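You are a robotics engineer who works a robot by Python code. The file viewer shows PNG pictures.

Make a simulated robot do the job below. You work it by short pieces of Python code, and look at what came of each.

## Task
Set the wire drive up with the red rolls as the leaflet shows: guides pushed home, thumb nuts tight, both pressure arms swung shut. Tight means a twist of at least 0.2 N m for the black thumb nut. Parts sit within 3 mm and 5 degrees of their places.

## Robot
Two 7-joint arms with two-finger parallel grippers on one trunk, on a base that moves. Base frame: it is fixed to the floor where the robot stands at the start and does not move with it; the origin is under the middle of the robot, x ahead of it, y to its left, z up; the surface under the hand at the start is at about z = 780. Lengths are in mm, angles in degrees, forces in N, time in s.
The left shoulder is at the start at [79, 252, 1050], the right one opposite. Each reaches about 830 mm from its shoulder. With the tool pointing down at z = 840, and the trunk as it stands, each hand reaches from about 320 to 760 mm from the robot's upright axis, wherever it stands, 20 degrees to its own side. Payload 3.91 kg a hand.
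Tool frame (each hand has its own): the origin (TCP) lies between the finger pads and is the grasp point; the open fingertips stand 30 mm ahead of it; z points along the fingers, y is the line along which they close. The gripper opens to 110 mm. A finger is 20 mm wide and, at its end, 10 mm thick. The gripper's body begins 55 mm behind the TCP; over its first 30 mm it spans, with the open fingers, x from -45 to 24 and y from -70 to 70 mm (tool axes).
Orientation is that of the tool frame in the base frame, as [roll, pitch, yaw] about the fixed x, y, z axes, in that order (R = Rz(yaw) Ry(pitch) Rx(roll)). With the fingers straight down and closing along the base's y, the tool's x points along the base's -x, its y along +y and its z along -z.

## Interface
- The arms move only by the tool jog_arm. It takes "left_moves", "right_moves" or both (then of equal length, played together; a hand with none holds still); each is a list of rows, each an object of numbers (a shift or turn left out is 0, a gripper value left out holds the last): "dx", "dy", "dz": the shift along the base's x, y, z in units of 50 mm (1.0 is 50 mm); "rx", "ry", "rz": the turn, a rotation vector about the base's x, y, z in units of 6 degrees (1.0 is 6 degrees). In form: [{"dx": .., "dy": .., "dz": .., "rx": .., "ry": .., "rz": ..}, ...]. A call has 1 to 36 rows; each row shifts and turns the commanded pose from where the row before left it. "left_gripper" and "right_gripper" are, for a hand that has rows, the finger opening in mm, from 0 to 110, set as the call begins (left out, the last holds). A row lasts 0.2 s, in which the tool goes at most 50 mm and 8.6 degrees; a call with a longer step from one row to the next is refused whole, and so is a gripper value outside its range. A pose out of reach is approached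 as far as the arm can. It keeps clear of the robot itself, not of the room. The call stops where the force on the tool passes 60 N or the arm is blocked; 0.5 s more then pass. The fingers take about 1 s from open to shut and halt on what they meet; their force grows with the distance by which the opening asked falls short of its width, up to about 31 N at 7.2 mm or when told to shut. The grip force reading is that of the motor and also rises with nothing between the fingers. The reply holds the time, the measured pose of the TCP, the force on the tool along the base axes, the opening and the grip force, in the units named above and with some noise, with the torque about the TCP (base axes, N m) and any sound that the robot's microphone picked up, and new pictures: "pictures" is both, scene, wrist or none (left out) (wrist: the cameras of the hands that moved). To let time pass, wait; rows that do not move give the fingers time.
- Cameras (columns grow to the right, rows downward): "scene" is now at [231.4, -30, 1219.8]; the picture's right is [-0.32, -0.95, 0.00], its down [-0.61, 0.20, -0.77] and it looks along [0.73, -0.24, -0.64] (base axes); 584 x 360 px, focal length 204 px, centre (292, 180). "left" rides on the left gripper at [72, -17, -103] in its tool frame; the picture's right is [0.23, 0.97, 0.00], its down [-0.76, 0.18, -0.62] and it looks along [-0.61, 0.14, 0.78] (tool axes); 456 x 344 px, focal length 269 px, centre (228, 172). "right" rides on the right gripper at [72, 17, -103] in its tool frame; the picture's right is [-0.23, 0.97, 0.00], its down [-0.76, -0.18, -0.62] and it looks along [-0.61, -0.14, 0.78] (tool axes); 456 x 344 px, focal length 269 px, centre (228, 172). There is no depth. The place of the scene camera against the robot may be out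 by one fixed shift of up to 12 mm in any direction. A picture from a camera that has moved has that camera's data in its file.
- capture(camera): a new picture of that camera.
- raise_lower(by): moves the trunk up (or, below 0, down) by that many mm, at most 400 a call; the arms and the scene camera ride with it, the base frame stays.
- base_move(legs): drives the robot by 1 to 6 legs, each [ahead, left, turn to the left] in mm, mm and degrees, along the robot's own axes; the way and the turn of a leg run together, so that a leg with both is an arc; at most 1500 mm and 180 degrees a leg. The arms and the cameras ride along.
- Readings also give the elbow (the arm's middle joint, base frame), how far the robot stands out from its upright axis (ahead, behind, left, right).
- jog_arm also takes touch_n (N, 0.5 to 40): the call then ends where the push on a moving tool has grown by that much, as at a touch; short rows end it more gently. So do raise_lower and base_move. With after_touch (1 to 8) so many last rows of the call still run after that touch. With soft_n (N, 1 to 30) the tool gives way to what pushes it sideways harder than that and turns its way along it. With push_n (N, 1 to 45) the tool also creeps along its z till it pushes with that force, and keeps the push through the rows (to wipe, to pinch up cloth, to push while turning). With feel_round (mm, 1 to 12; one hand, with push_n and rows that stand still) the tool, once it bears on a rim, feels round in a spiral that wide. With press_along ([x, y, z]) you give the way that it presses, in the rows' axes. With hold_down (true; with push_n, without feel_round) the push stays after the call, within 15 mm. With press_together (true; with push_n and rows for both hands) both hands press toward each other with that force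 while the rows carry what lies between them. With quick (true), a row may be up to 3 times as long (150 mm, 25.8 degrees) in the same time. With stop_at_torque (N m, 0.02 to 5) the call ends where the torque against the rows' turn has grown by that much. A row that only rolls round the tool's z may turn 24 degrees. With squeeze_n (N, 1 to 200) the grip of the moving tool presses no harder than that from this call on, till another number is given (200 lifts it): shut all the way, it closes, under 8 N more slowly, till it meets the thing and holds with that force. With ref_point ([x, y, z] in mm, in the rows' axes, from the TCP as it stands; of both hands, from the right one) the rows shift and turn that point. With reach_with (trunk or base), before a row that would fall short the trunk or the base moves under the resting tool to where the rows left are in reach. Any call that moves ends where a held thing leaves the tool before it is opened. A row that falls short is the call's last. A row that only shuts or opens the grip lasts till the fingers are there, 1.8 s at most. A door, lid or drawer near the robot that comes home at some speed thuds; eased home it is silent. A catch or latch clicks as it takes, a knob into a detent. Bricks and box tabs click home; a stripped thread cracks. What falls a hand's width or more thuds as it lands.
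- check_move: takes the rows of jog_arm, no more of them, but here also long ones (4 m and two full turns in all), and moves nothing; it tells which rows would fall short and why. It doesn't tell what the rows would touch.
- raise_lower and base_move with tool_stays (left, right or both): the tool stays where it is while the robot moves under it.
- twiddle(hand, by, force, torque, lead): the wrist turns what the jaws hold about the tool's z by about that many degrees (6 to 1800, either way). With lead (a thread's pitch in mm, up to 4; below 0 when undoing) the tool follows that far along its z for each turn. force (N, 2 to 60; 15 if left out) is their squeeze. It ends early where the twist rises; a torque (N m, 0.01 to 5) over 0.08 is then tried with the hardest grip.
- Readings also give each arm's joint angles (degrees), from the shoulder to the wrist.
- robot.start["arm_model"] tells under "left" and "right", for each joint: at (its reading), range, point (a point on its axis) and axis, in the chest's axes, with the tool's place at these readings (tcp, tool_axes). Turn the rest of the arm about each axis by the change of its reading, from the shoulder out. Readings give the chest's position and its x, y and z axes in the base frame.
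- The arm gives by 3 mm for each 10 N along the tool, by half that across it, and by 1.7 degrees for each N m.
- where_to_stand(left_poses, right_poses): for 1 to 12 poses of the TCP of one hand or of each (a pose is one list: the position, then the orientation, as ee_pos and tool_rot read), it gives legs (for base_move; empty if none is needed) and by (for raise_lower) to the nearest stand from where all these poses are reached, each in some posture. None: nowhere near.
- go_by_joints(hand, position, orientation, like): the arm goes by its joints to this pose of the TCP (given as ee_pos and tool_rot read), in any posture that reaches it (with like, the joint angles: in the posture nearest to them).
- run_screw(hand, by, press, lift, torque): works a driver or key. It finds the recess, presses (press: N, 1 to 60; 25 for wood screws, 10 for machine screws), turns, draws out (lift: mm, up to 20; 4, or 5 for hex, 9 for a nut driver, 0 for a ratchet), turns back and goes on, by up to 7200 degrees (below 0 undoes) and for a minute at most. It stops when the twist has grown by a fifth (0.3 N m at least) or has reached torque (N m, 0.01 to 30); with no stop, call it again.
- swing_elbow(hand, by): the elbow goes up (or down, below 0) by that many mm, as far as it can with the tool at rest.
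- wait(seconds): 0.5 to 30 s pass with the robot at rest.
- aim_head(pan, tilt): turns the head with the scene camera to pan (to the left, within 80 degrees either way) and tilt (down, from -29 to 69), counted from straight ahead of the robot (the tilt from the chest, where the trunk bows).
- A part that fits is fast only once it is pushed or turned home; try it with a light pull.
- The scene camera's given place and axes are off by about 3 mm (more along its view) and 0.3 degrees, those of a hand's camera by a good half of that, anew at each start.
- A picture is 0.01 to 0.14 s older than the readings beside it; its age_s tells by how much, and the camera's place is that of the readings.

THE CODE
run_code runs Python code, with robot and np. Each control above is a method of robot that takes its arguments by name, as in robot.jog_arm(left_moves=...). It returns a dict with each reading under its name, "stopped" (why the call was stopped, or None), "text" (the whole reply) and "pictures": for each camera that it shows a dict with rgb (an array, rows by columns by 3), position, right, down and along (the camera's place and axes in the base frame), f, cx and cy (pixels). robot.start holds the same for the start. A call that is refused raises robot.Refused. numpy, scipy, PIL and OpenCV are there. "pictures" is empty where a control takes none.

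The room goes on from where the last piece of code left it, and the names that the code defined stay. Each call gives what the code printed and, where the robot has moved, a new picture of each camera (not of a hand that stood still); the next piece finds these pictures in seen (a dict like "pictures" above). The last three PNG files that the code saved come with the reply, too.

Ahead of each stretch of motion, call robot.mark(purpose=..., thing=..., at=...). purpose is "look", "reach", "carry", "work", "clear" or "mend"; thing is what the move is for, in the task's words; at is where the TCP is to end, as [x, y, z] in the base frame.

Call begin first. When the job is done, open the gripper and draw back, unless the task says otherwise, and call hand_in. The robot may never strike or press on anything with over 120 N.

Request:
begin()

```text
The code runs in /workdir/runs/start0.
time_s: 0.0
left_ee_pos: [435.3, 233.2, 990.1]
left_tool_rot: [180.0, 0.0, -179.9]
left_contact_force: [0.8, 0.2, 0.0]
left_ft_torque: [0.01, -0.03, 0.02]
left_finger_gap: 109.8
left_grasp_force: 0.1
left_joint angles: [117.9, 48.6, -59.3, 118.4, 100.4, -115.2, 71.4]
left_elbow: [317.2, 481.6, 1045.8]
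right_ee_pos: [324.9, -165.4, 1054.1]
right_tool_rot: [-179.9, 0.0, 180.0]
right_contact_force: [-0.9, -0.4, 0.4]
right_ft_torque: [0.02, 0.01, 0.01]
right_finger_gap: 110.0
right_grasp_force: 0.0
right_joint angles: [129.8, 37.8, -54.8, 129.9, -58.2, 115.2, -78.9]
right_elbow: [352.8, -436.0, 1102.4]
trunk travel left (down, up): [-312.0, 202.0]
robot x, y, heading: [-0.8, -1.1, -0.1]
stands out: [482.0, 314.0, 560.0, 513.0]
chest position: [60.9, 0.5, 1060.6]
chest axes: [[0.839, 0.0, -0.5441], [0.0, 1.0, 0.0], [0.5441, 0.0, 0.839]]
head pan, tilt: [-18.6, 39.9]
at 0 s; pictures: scene, right, left
```

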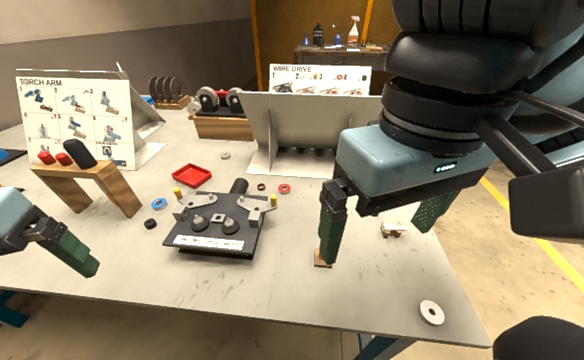

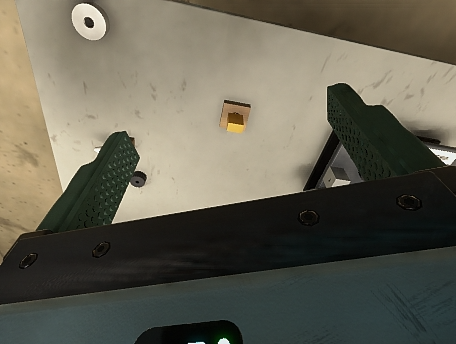

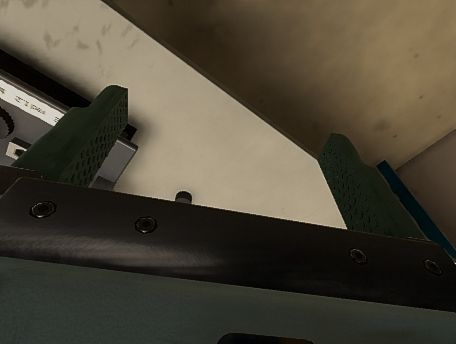

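```python
from PIL import Image
import json
print(robot.start.keys())
print(robot.start['arm_model'])
def save(p,name,box=None,s=3):
    im=Image.fromarray(np.asarray(p['rgb']).astype(np.uint8))
    if box: im=im.crop(box)
    im=im.resize((im.width*s,im.height*s),Image.LANCZOS); im.save(name)
r=robot.capture(camera='scene')
p=r['pictures']['scene']; print({k:v for k,v in p.items() if k!='rgb'})
S0=p
save(p,'s0.png',None,3)
save(p,'s1.png',(255,50,395,110),10)
save(p,'s2.png',(130,140,450,290),5)
```

```text
dict_keys(['stopped', 'text', 'time_s', 'left_ee_pos', 'left_tool_rot', 'left_contact_force', 'left_ft_torque', 'left_finger_gap', 'left_grasp_force', 'left_joint angles', 'left_elbow', 'right_ee_pos', 'right_tool_rot', 'right_contact_force', 'right_ft_torque', 'right_finger_gap', 'right_grasp_force', 'right_joint angles', 'right_elbow', 'trunk travel left (down, up)', 'robot x, y, heading', 'stands out', 'chest position', 'chest axes', 'head pan, tilt', 'pictures', 'arm_model'])
{'left': {'at': [117.9, 48.59, -59.29, 118.44, 100.44, -115.17, 71.35], 'range': [[-66.0, 170.0], [-23.0, 147.0], [-147.0, 147.0], [2.0, 144.0], [-164.0, 164.0], [-115.0, 115.0], [-172.0, 172.0]], 'point': [[20.0, 182.0, 0.0], [20.0, 252.0, 0.0], [78.4, 326.9, 30.9], [224.5, 484.5, 125.6], [245.8, 411.9, 195.1], [248.4, 232.8, 302.7], [278.4, 232.8, 256.5]], 'axis': [[0.0, -1.0, 0.0], [-0.468, 0.0, 0.8837], [-0.5846, -0.75, -0.3096], [0.7409, -0.3379, -0.5805], [-0.0124, 0.8572, -0.5148], [-0.7947, -0.3209, -0.5152], [-0.544, -0.0001, 0.8391]], 'slides': [False, False, False, False, False, False, False], 'tcp': [351.8, 232.9, 143.3], 'tool_axes': [[-0.8391, -0.0012, -0.544], [-0.0011, 1.0, -0.0006], [0.544, 0.0001, -0.8391]]}, 'right': {'at': [129.75, 37.76, -54.77, 129.86, -58.23, 115.16,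 -78.9], 'range': [[-66.0, 170.0], [-23.0, 147.0], [-147.0, 147.0], [2.0, 144.0], [-164.0, 164.0], [-115.0, 115.0], [-172.0, 172.0]], 'point': [[20.0, -182.0, 0.0], [20.0, -252.0, 0.0], [80.7, -313.1, 50.5], [222.8, -436.4, 191.2], [199.9, -350.8, 243.2], [121.1, -165.3, 298.0], [151.0, -165.2, 251.8]], 'axis': [[0.0, -1.0, 0.0], [0.6395, 0.0, -0.7688], [0.6078, -0.6123, 0.5056], [-0.7939, -0.4561, 0.402], [-0.3776, 0.8881, 0.262], [-0.8232, -0.1924, -0.5342], [0.5444, 0.0001, -0.8389]], 'slides': [False, False, False, False, False, False, False], 'tcp': [224.5, -165.2, 138.6], 'tool_axes': [[-0.8389, 0.0002, -0.5444], [0.0001, 1.0, 0.0002], [0.5444, 0.0001, -0.8389]]}}
{'position': array([ 231.4,  -30. , 1219.8]), 'right': array([-0.3185, -0.9479,  0.    ]), 'down': array([-0.6082,  0.2044, -0.767 ]), 'along': array([ 0.7271, -0.2443, -0.6416]), 'f': 204.4, 'cx': 292.0, 'cy': 180.0, 'age_s': 0.111}
at 0 s; pictures: s0.png, s1.png, s2.png
```

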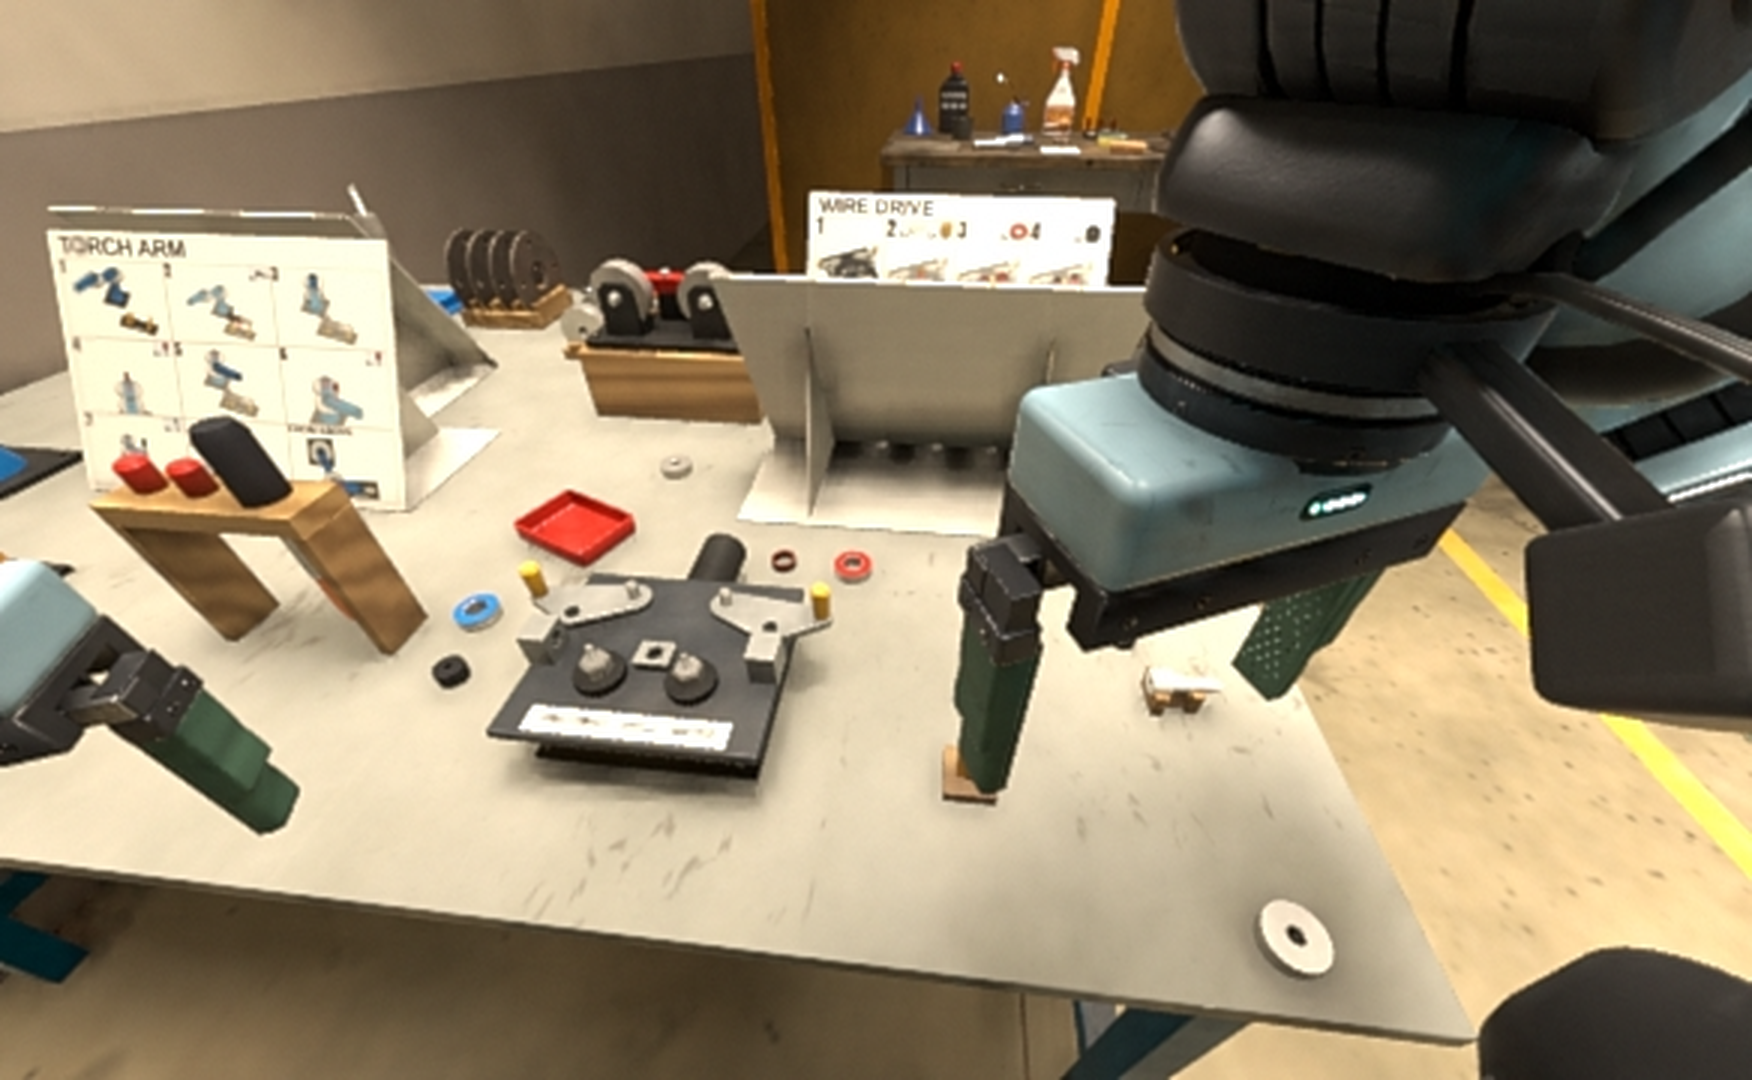

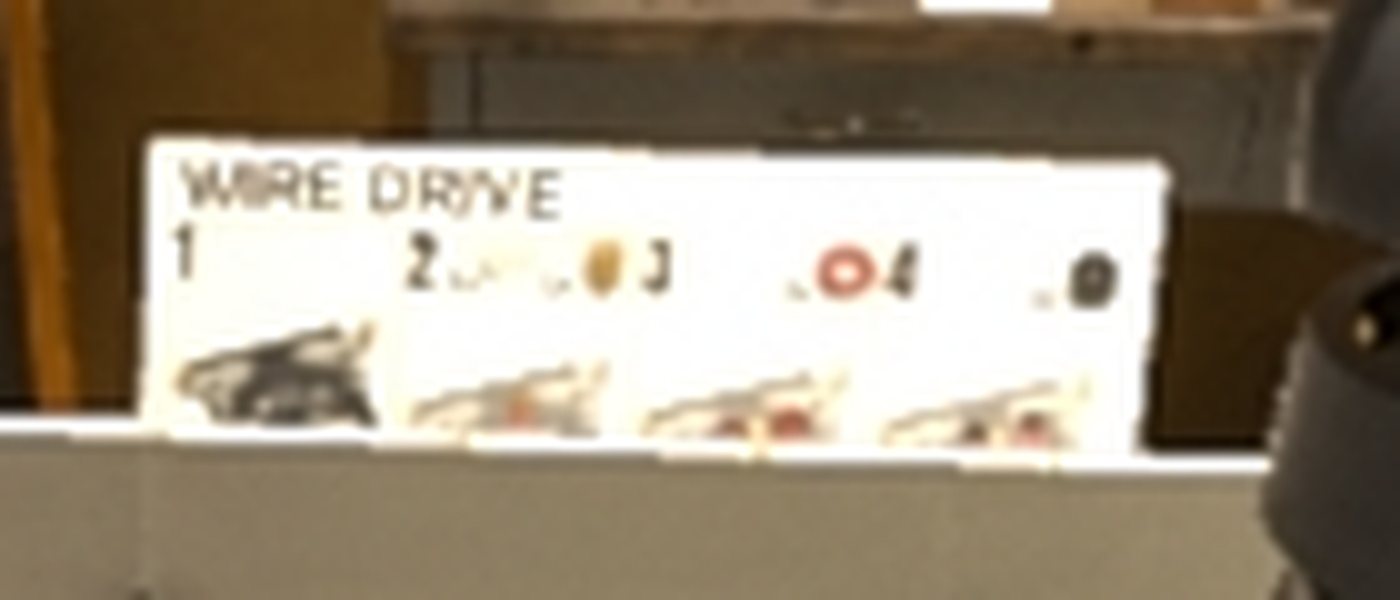

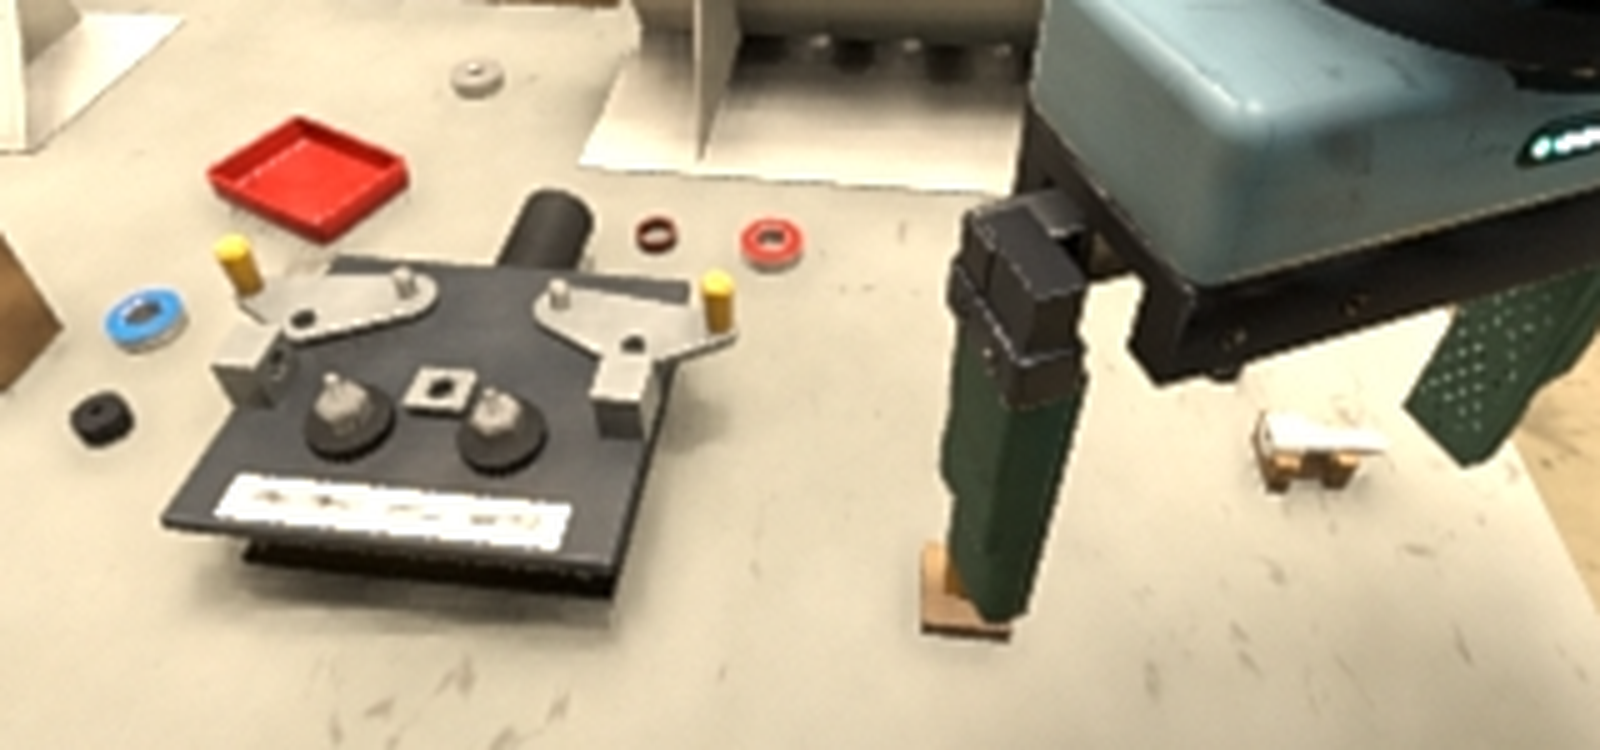

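```python
from scipy.spatial.transform import Rotation as Rot
np.set_printoptions(precision=1,suppress=True)
def ray(p,u,v):
    d=np.array(p['along'])+np.array(p['right'])*(u-p['cx'])/p['f']+np.array(p['down'])*(v-p['cy'])/p['f']
    return np.array(p['position'],float),d/np.linalg.norm(d)
def onz(p,u,v,z):
    o,d=ray(p,u,v); return o+d*(z-o[2])/d[2]
def proj(p,X):
    d=np.array(X,float)-p['position']; a=d@p['along']
    return np.array([p['cx']+p['f']*(d@p['right'])/a,p['cy']+p['f']*(d@p['down'])/a])
def tri(obs):
    A=np.zeros((3,3));b=np.zeros(3)
    for p,u,v in obs:
        o,d=ray(p,u,v);M=np.eye(3)-np.outer(d,d);A+=M;b+=M@o
    X=np.linalg.solve(A,b)
    return X,[np.round(proj(p,X)-[u,v],1) for p,u,v in obs]
for n,(u,v,z) in dict(edgeL=(0,860,780),edgeR=(1470,1040,780),edgeR2=(1300,690,780),standL=(738,520,780),standR=(1000,535,780),standback=(780,445,780),red=(853,565,790),ring=(783,560,785),blue=(477,610,790),nut=(450,670,790),grey=(676,466,785),tray=(575,530,785),washer=(1295,937,783),guide=(1180,682,805),wood=(968,785,785),plFL=(487,736,810),plFR=(757,765,810),plBL=(593,573,810),plBR=(803,590,810),stoolfoot=(390,655,780),box=(600,415,780)).items():
    print(n,onz(S0,u/3,v/3,z))
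R0=robot.start['pictures']['right'];L0=robot.start['pictures']['left']
save(R0,'r0.png');save(L0,'l0.png')
print(onz(R0,138,178,790),onz(R0,236,115,785),onz(L0,183,197,790))
print(ray(S0,270,65),ray(S0,372,67))
```

```text
edgeL [596.4 483.5 780. ]
edgeR [ 204.6 -375.7  780. ]
edgeR2 [ 421.3 -480.7  780. ]
standL [815.3 -56.9 780. ]
standR [ 693.6 -332.9  780. ]
standback [ 964.3 -137.3  780. ]
red [ 687.6 -158.   790. ]
ring [724.2 -91.2 785. ]
blue [741.2 203.3 790. ]
nut [669.3 214.5 790. ]
grey [947.6   1.8 785. ]
tray [848.9 120.4 785. ]
washer [ 275.8 -321.5  783. ]
guide [ 448.3 -367.7  805. ]
wood [ 431.5 -169.8  785. ]
plFL [571.  165.2 810. ]
plFR [482.6 -23.5 810. ]
plBL [736.3  92.5 810. ]
plBR [647.8 -96.8 810. ]
stoolfoot [716.  275.3 780. ]
box [1132.7   97.5  780. ]
[ 518.2 -377.3  790. ] [ 440.1 -180.6  785. ] [664.1 215.2 790. ]
(array([ 231.4,  -30. , 1219.8]), array([ 1. , -0.2, -0.2])) (array([ 231.4,  -30. , 1219.8]), array([ 0.8, -0.6, -0.2]))
at 0 s; pictures: r0.png, l0.png
```

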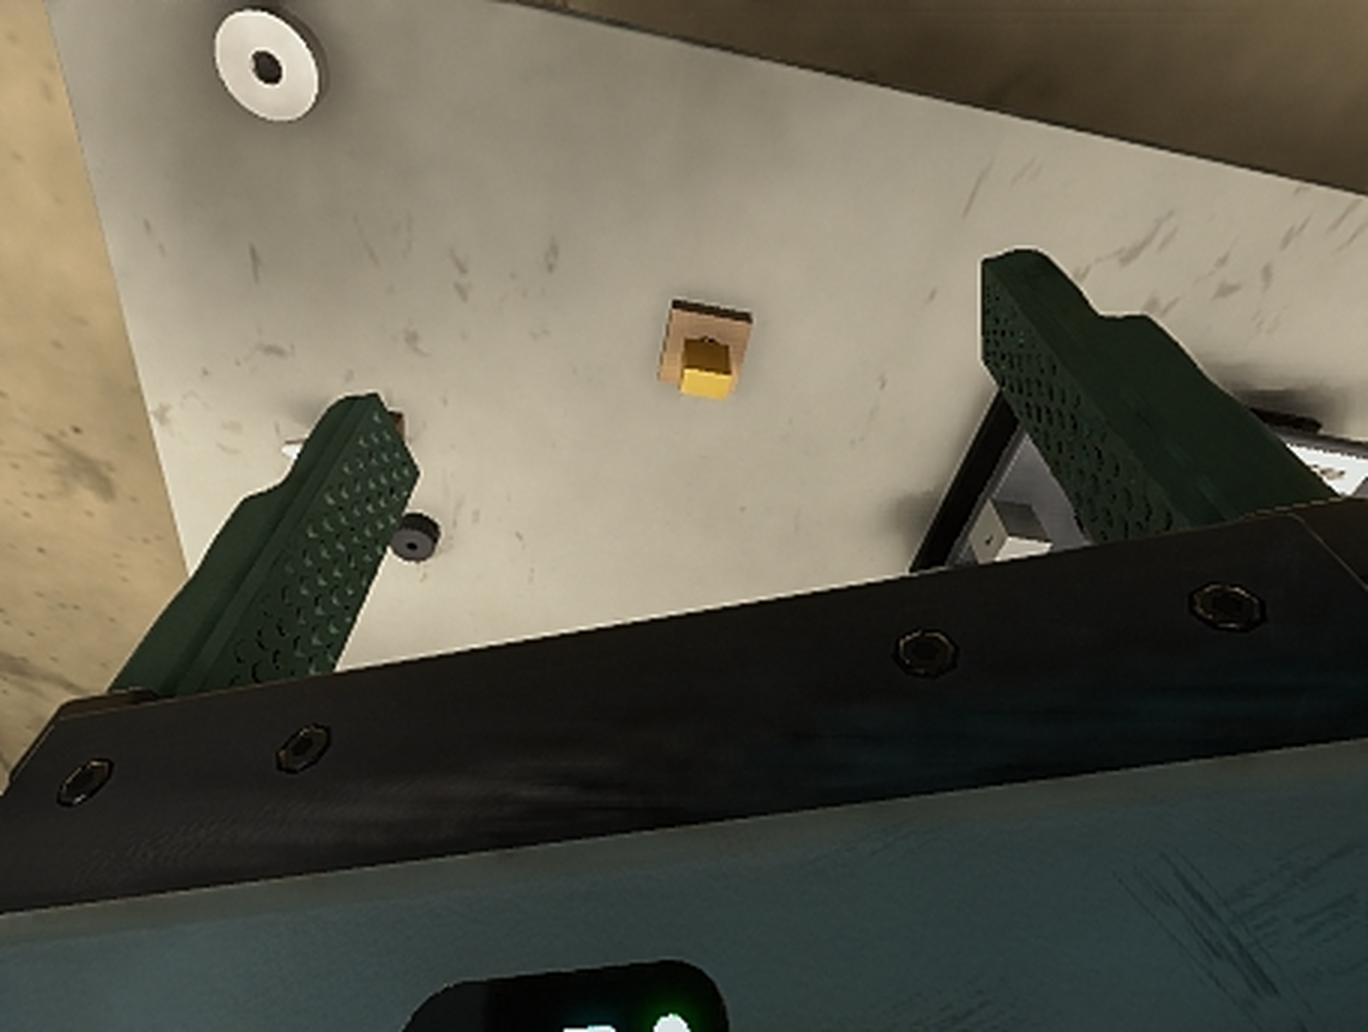

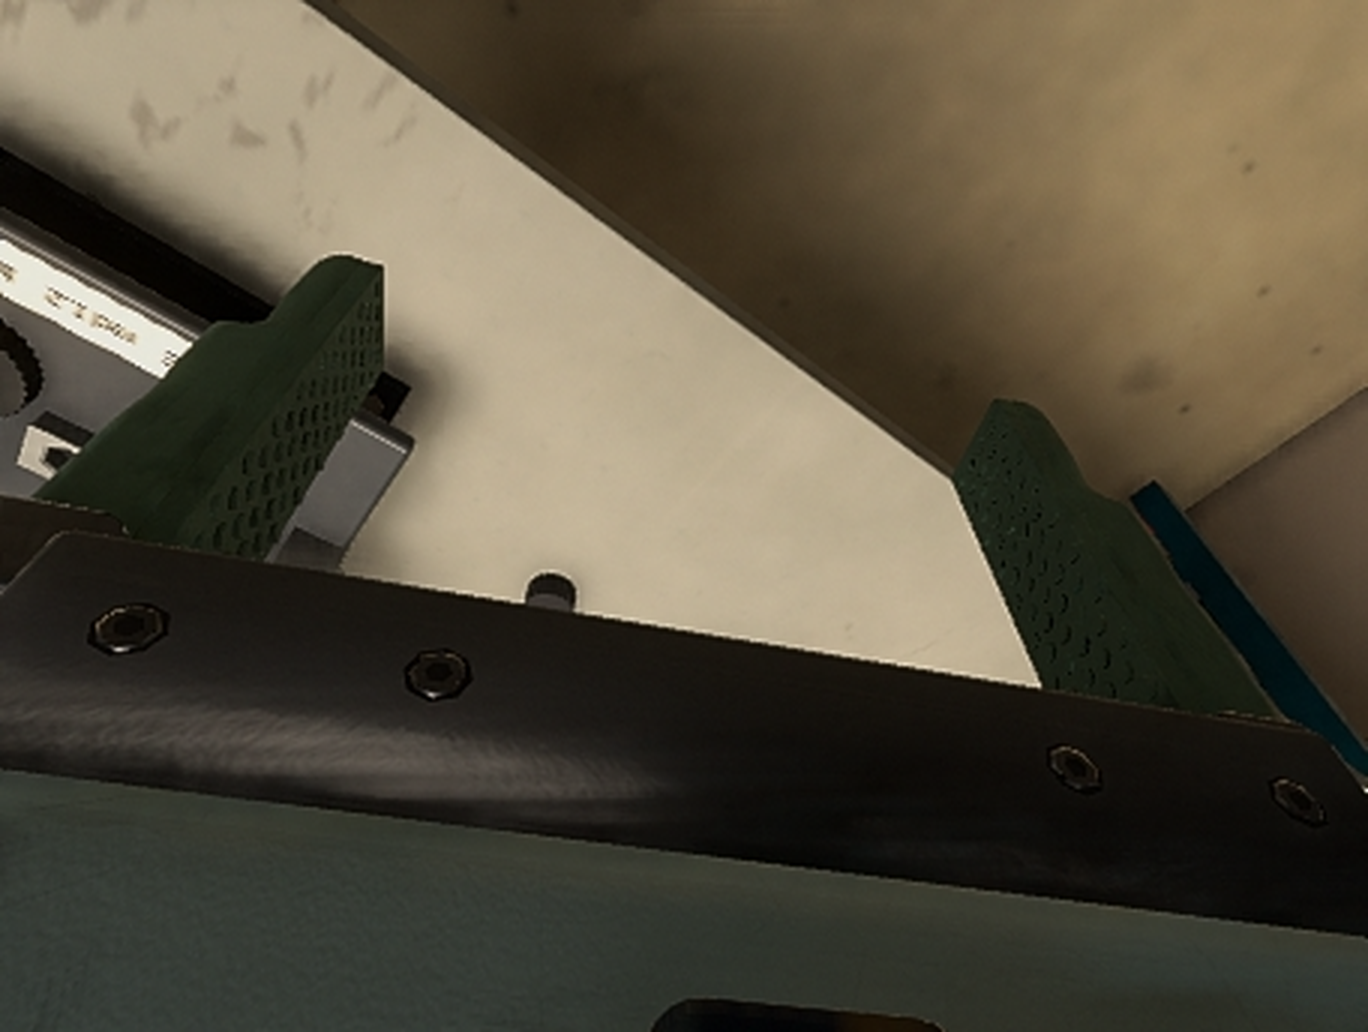

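```python
th=np.radians(-24.5); N=np.array([np.cos(th),np.sin(th),0]); T=np.array([-np.sin(th),np.cos(th),0]); Z=np.array([0,0,1.])
def nt(X): return np.array([X@N,X@T,X[2]])
def W(n,t,z): return n*N+t*T+z*Z
def onn(p,u,v,n):
    o,d=ray(p,u,v); return o+d*(n-o@N)/(d@N)
b=onz(S0,408/3,510/3,780); print('torch BR',nt(b))
for uv in [(385,238),(48,230),(90,490)]: print(nt(onn(S0,uv[0]/3,uv[1]/3,b@N)))
b=onz(S0,778/3,440/3,790); print('stand base',nt(b))
for uv in [(715,277),(1140,288)]: print(nt(onn(S0,uv[0]/3,uv[1]/3,b@N)))
for n in (950,1000,1100,1200):
    print(n,[nt(onn(S0,u/3,v/3,n)) for u,v in [(809,192),(1115,200),(809,275)]])
last=robot.start
def pose(h,r=None):
    r=r or last
    return np.array(r[h+'_ee_pos'],float),Rot.from_euler('xyz',r[h+'_tool_rot'],degrees=True)
def rows_between(p0,R0,p1,R1,step=40,rstep=8,n=None):
    d=np.array(p1,float)-p0; rv=(R1*R0.inv()).as_rotvec(degrees=True)
    if n is None: n=max(1,int(np.ceil(max(np.linalg.norm(d)/step,np.linalg.norm(rv)/rstep))))
    return [dict(dx=d[0]/n/50,dy=d[1]/n/50,dz=d[2]/n/50,rx=rv[0]/n/6,ry=rv[1]/n/6,rz=rv[2]/n/6) for _ in range(n)]
def Rdown(yaw,pitch=0):
    # yaw: heading of the tool's -x; pitch: fingers lean forward
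    return Rot.from_euler('z',yaw,degrees=True)*Rot.from_euler('y',-pitch,degrees=True)*Rot.from_euler('xyz',[180,0,180],degrees=True)
CAM={'right':np.array([72,17,-103.]),'left':np.array([72,-17,-103.])}
p0,Q0=pose('right')
for (n,z,pit) in [(700,1250,22),(720,1200,25),(750,1180,25),(740,1220,25),(770,1150,25)]:
    Q=Rdown(-20,pit); P=W(n,40,z)-Q.apply(CAM['right'])
    print(n,z,P,robot.check_move(right_moves=rows_between(p0,Q0,P,Q))['text'])
```

```text
torch BR [743.8 681.4 780. ]
[ 743.8  544.3 1081.6]
[ 743.8  870.  1080.1]
[ 743.8 1105.9  778. ]
stand base [930.7 275.8 790. ]
[ 930.7  327.2 1000.6]
[ 930.7 -144.2 1003.8]
950 [array([ 950. ,  215.8, 1085.1]), array([ 950. , -102.1, 1083.9]), array([ 950. ,  221.9, 1000.4])]
1000 [array([1000. ,  225.9, 1075.9]), array([1000. , -113.8, 1074.5]), array([1000. ,  232.4,  985.3])]
1100 [array([1100. ,  246.2, 1057.4]), array([1100. , -137.3, 1055.8]), array([1100. ,  253.5,  955.1])]
1200 [array([1200. ,  266.4, 1038.8]), array([1200. , -160.8, 1037.1]), array([1200. ,  274.5,  924.9])]
700 1250 [ 746.7 -305.9 1181.5] right hand would fall short: row 11, 12 (row 11: the arm is stretched; short by 5.0 mm and 0.0 degrees; no clear posture reaches the last pose from here; it does with the base 100.0 mm ahead and 0.0 to the left; it does with the tool turned by [11.0, -27.0, 8.0] degrees about the base axes; with reach_with the robot looks for a place from which the rows are in reach)
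720 1200 [ 768.2 -315.4 1137.1] right hand would fall short: row 12 (row 12: the arm is stretched; short by 32.0 mm and 2.0 degrees; no clear posture reaches the last pose from here; it does with the base 100.0 mm ahead and 0.0 to the left; it does with the tool turned by [11.0, -27.0, 9.0] degrees about the base axes; with reach_with the robot looks for a place from which the rows are in reach)
750 1180 [ 795.5 -327.8 1117.1] right hand would fall short: row 12, 13 (row 12: the arm is stretched; short by 18.0 mm and 1.0 degrees; no clear posture reaches the last pose from here; it does with the base 100.0 mm ahead and 0.0 to the left; with reach_with the robot looks for a place from which the rows are in reach)
740 1220 [ 786.4 -323.7 1157.1] right hand would fall short: row 12, 13 (row 12: the arm is stretched; short by 26.0 mm and 2.0 degrees; no clear posture reaches the last pose from here; it does with the base 100.0 mm ahead and 0.0 to the left and the trunk moved by 150.0; with reach_with the robot looks for a place from which the rows are in reach)
770 1150 [ 813.7 -336.1 1087.1] right hand would fall short: row 12, 13 (row 12: the arm is stretched; short by 27.0 mm and 2.0 degrees; no clear posture reaches the last pose from here; it does with the base 200.0 mm ahead and 0.0 to the left; with reach_with the robot looks for a place from which the rows are in reach)
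at 0 s; pictures: scene
```

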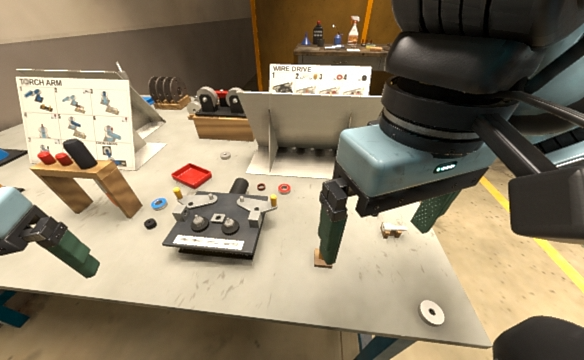

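```python
def rows_path(h,wps,step=40,rstep=8,start=None):
    p,Q=start or pose(h); rows=[]
    for P,Qn in wps:
        Qn=Qn or Q
        rows+=rows_between(p,Q,P,Qn,step,rstep); p,Q=np.array(P,float),Qn
    return rows
def rows_from(seq):
    rows=[]
    for (a,A),(b,B) in zip(seq[:-1],seq[1:]): rows+=rows_between(np.array(a,float),A,b,B,n=1)
    return rows
AM=robot.start['arm_model']
def fk(h,q,r=None):
    r=r or last; m=AM[h]; Rm=np.eye(3); t=np.zeros(3); pts=[]
    for i in range(7):
        ax=np.array(m['axis'][i]); ax=ax/np.linalg.norm(ax); pt=np.array(m['point'][i])
        pts.append(Rm@pt+t)
        Ri=Rot.from_rotvec(ax*np.radians(q[i]-m['at'][i])).as_matrix()
        t=Rm@(pt-Ri@pt)+t; Rm=Rm@Ri
    C=np.array(r['chest axes']).T; c=np.array(r['chest position'])
    return C@(Rm@np.array(m['tcp'])+t)+c, C@Rm@np.array(m['tool_axes']).T,[C@x+c for x in pts]
print(fk('right',last['right_joint angles']))
for sgn in (1,-1):
  for (n,z) in [(830,1240),(810,1250)]:
    Qe=Rdown(-20,62)*Rot.from_euler('z',sgn*170,degrees=True); P=W(n,30,z)-Qe.apply(CAM['right'])
    K=24; seq=[(p0+(P-p0)*s,Rdown(-20*s,62*s)*Rot.from_euler('z',sgn*170*s,degrees=True)) for s in np.linspace(0,1,K+1)]
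    print(sgn,n,z,P,robot.check_move(right_moves=rows_from(seq))['text'])
```

```text
(array([ 324.5, -165.1, 1054.7]), array([[-1.,  0.,  0.],
       [ 0.,  1., -0.],
       [-0., -0., -1.]]), [array([  77.7, -181.5, 1049.7]), array([  77.7, -251.5, 1049.7]), array([ 156. , -312.7, 1059.1]), array([ 351.7, -436.1, 1100. ]), array([ 360.7, -350.5, 1156. ]), array([ 324.4, -164.9, 1244.7]), array([ 324.4, -164.9, 1189.7])])
1 830 1240 [ 822.  -332.2 1126.4] every row is in reach
1 810 1250 [ 803.8 -323.9 1136.4] every row is in reach
-1 830 1240 [ 833.2 -309.6 1131.6] right hand would fall short: row 10, 11, 12, 13, 14, 15, 16, 17, 18, 19, 20, 21, 22, 23, 24 (row 10: joint 7 at its end (1 is at the shoulder); short by 23.0 mm and 7.0 degrees; another posture of the arm reaches the last pose; with reach_with the robot looks for a place from which the rows are in reach)
-1 810 1250 [ 815.  -301.3 1141.6] right hand would fall short: row 10, 11, 12, 13, 14, 15, 16, 17, 18, 19, 20, 21, 22, 23, 24 (row 10: joint 7 at its end (1 is at the shoulder); short by 21.0 mm and 7.0 degrees; another posture of the arm reaches the last pose; with reach_with the robot looks for a place from which the rows are in reach)
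at 0 s; pictures: scene
```

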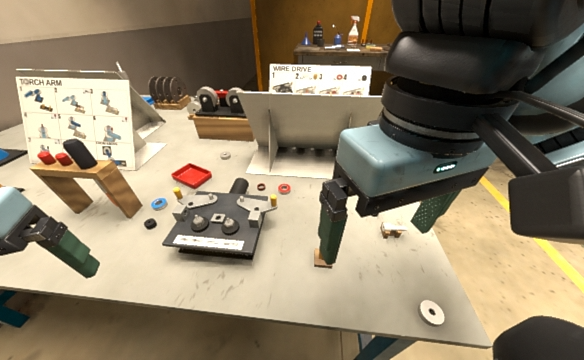

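```python
def show(r,h=None):
    global last
    last=r
    print('t',r.get('time_s'),'stopped:',r['stopped'])
    for k in ([h] if h else ['left','right']):
        print(k,r[k+'_ee_pos'],'nt',nt(np.array(r[k+'_ee_pos'])),r[k+'_tool_rot'],'F',r[k+'_contact_force'],'M',r[k+'_ft_torque'],'gap',r[k+'_finger_gap'],r[k+'_grasp_force'],'q',r[k+'_joint angles'])
    known=set(robot.start.keys())
    for k in r:
        if k not in known: print('  ',k,':',r[k])
    return r
Qe=Rdown(-20,62)*Rot.from_euler('z',168,degrees=True); P=W(825,30,1240)-Qe.apply(CAM['right'])
K=25; seq=[(p0+(P-p0)*s,Rdown(-20*s,62*s)*Rot.from_euler('z',168*s,degrees=True)) for s in np.linspace(0,1,K+1)]
robot.mark(purpose='look',thing='leaflet',at=P.tolist())
r=show(robot.jog_arm(right_moves=rows_from(seq),pictures='both'),'right')
def cap(c,k=1):
    ps=[robot.capture(camera=c)['pictures'][c] for _ in range(k)]
    p=dict(ps[-1]); p['rgb']=np.mean([np.asarray(x['rgb'],float) for x in ps],0)
    for key in ('position','right','down','along'): p[key]=np.mean([x[key] for x in ps],0)
    return p
R1=cap('right',4); S1=cap('scene',4)
save(R1,'r1.png',None,4); save(S1,'s1.png')
```

```text
t 5.5 stopped: None
right [817.1, -331.2, 1128.3] nt [ 880.9   37.5 1128.3] [159.2, -59.8, 3.9] F [-0.8, 0.3, -0.8] M [-0.02, 0.03, 0.03] gap 110.0 0.1 q [134.0, 25.8, -77.9, 50.5, -136.8, 64.5, 36.2]
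   right joints allow a turn about the tool's z of : [150.0, -220.0]
at 6 s; pictures: scene, right, r1.png, s1.png
```

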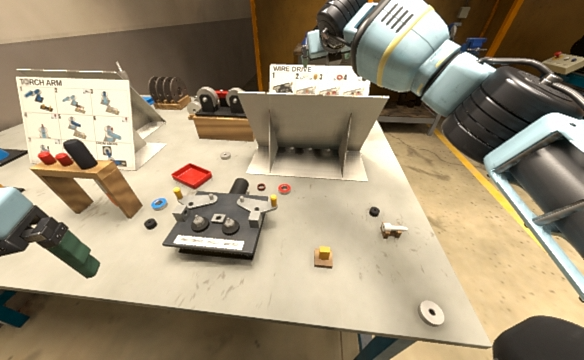

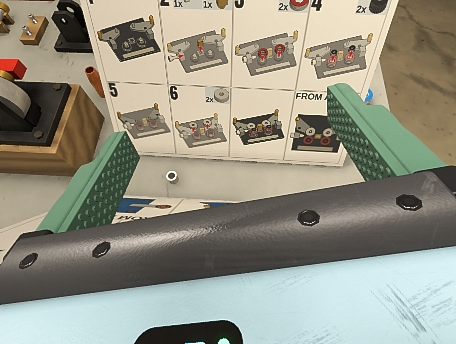

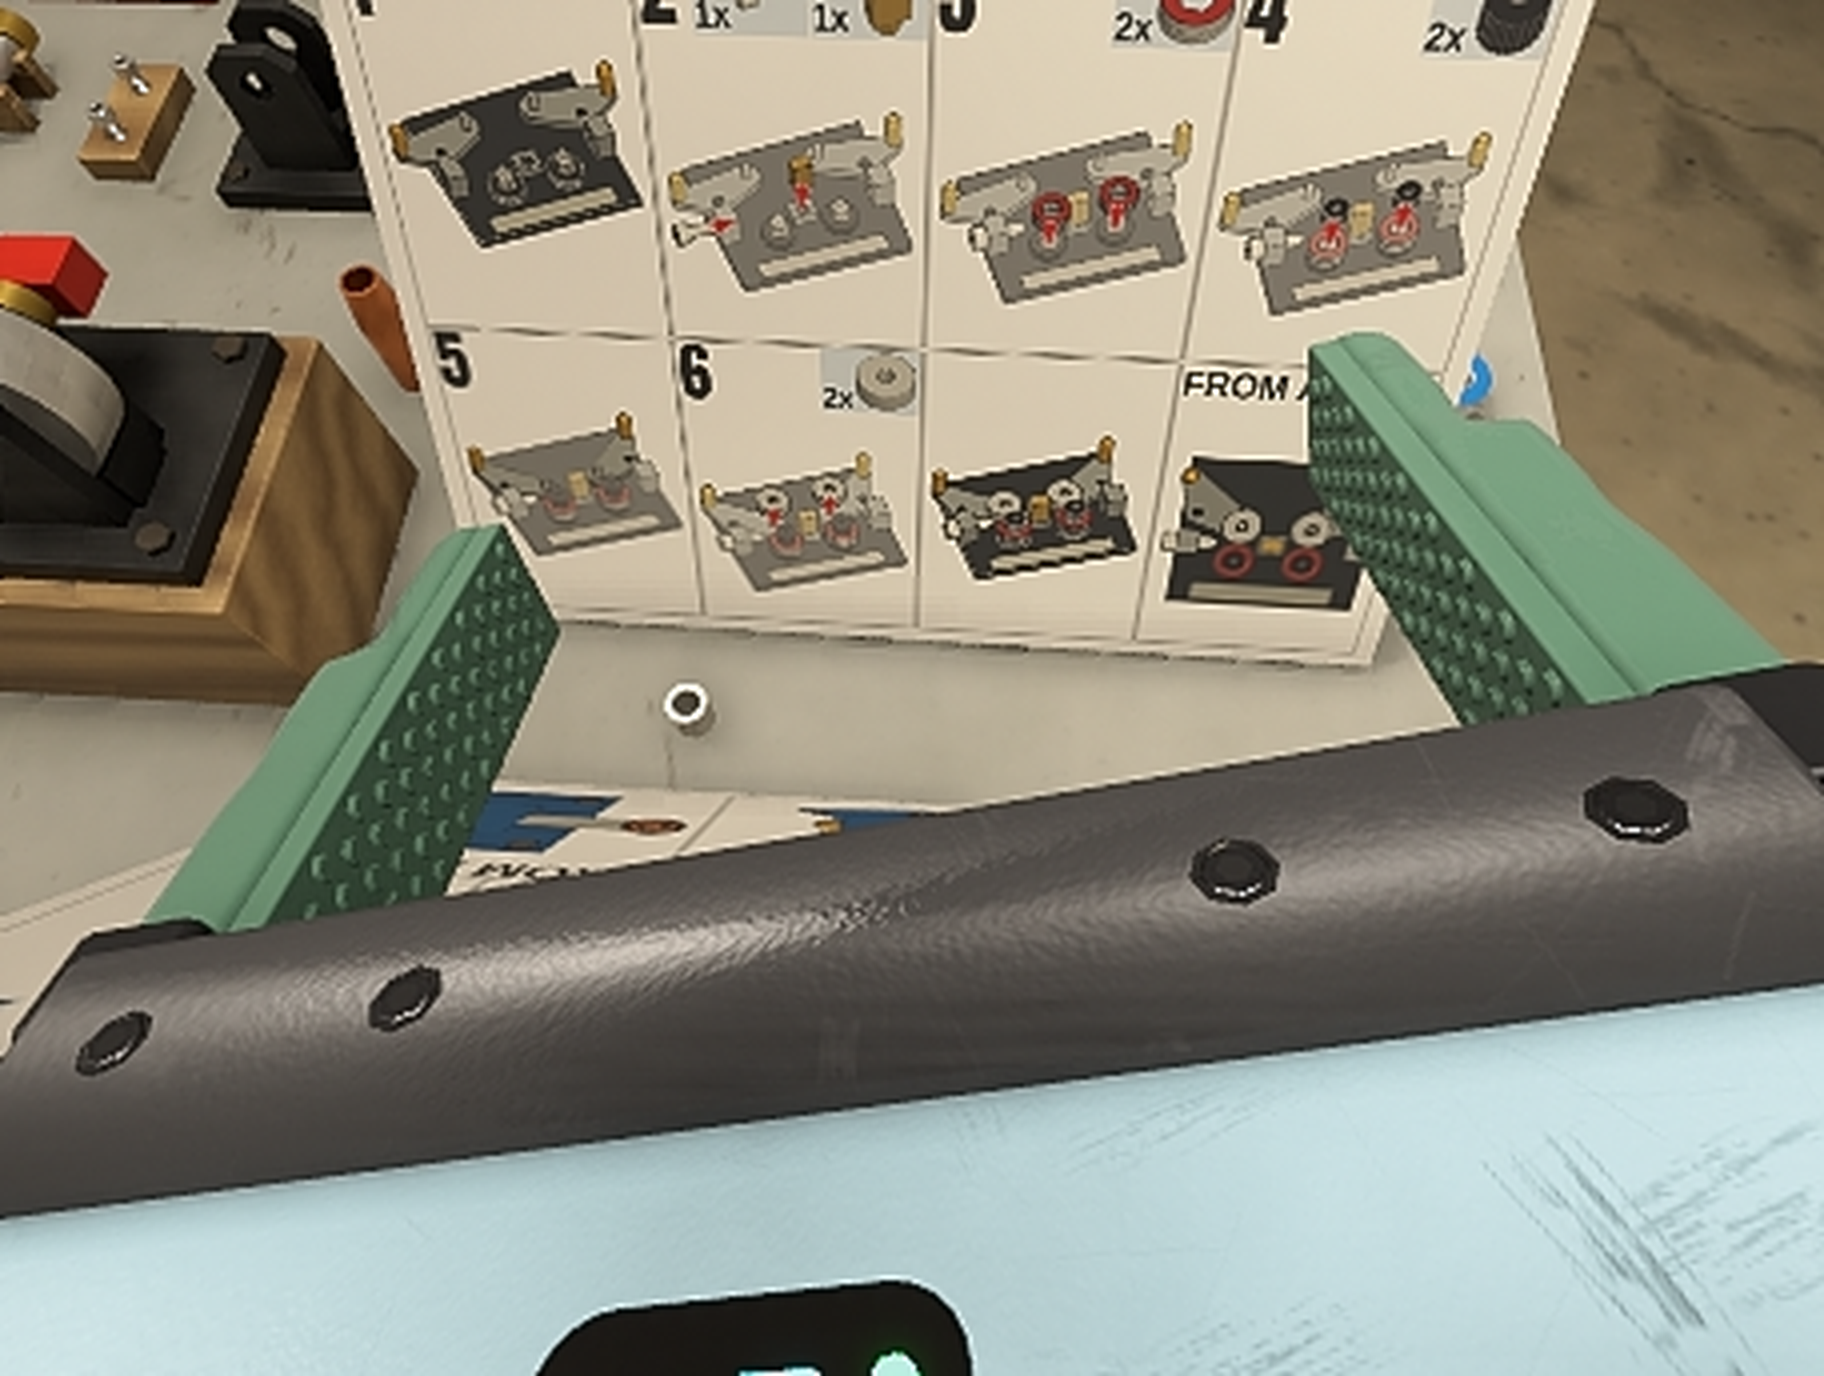

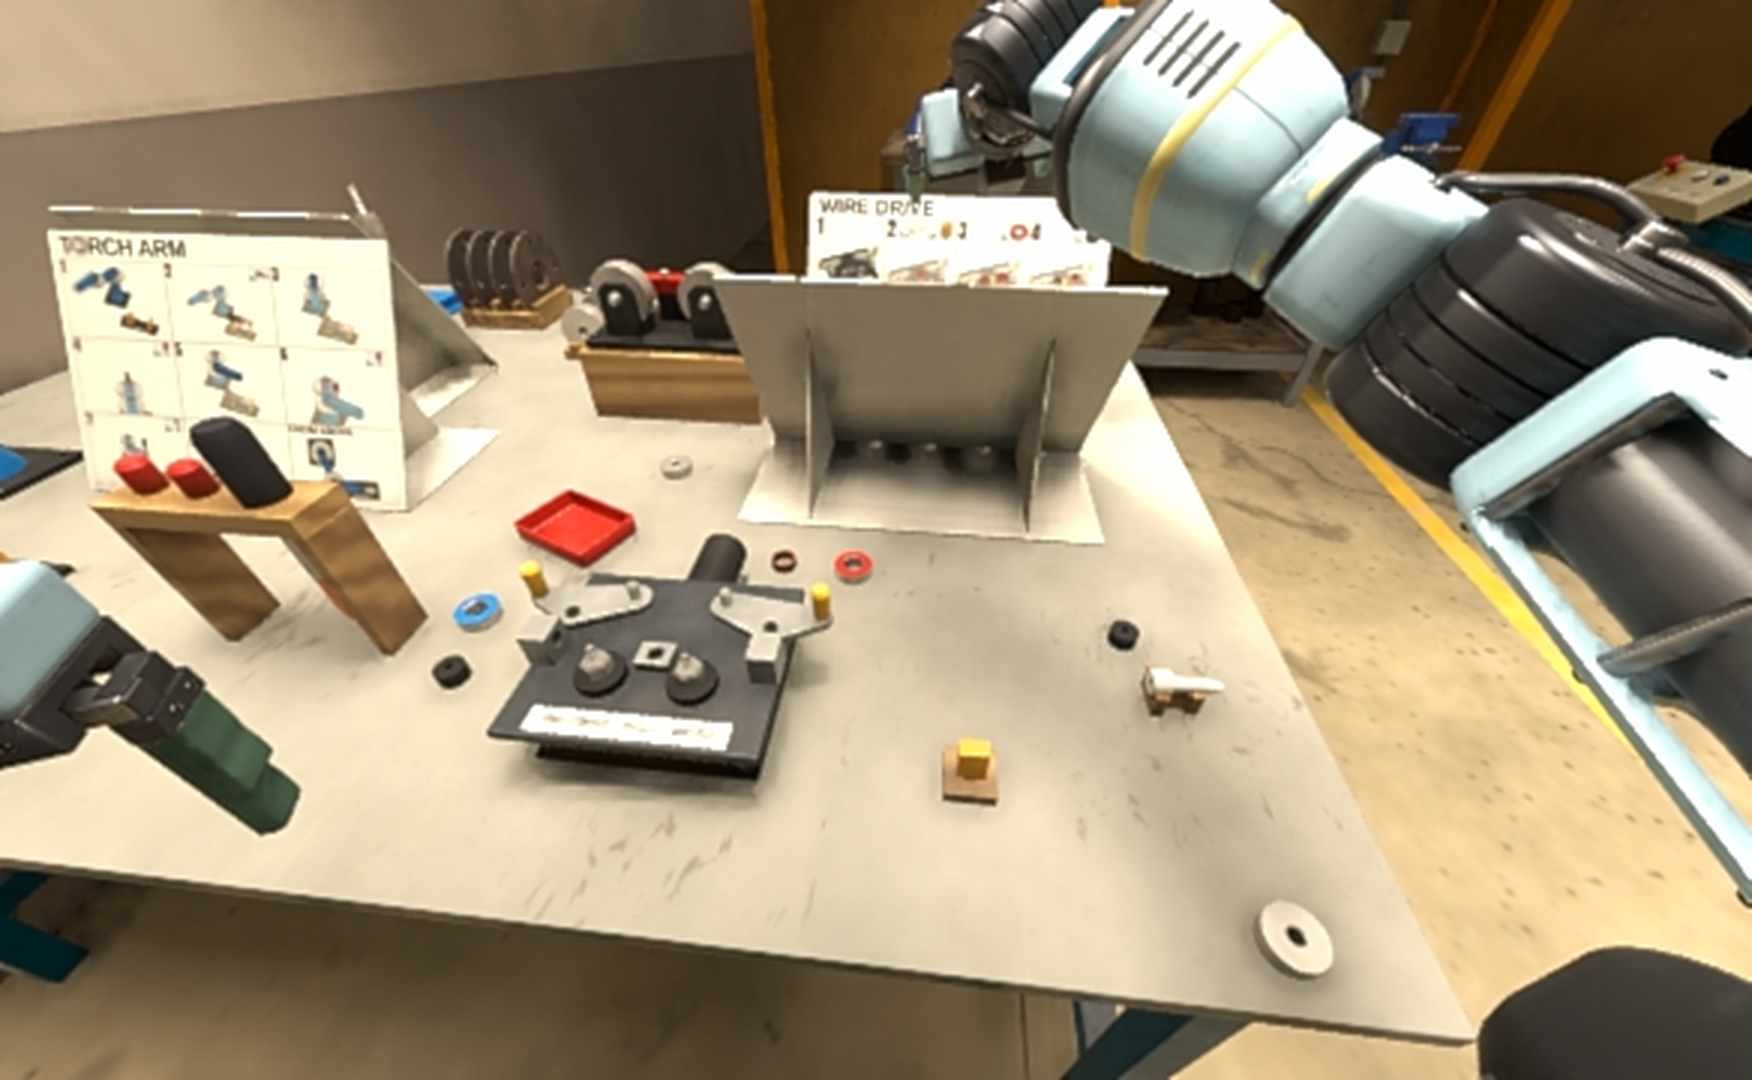

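```python
save(R1,'a.png',(90,0,400,90),6); save(R1,'b.png',(105,80,360,165),7); save(S1,'c.png',(0,120,240,260),7)
```

```text
at 6 s; pictures: a.png, b.png, c.png
```

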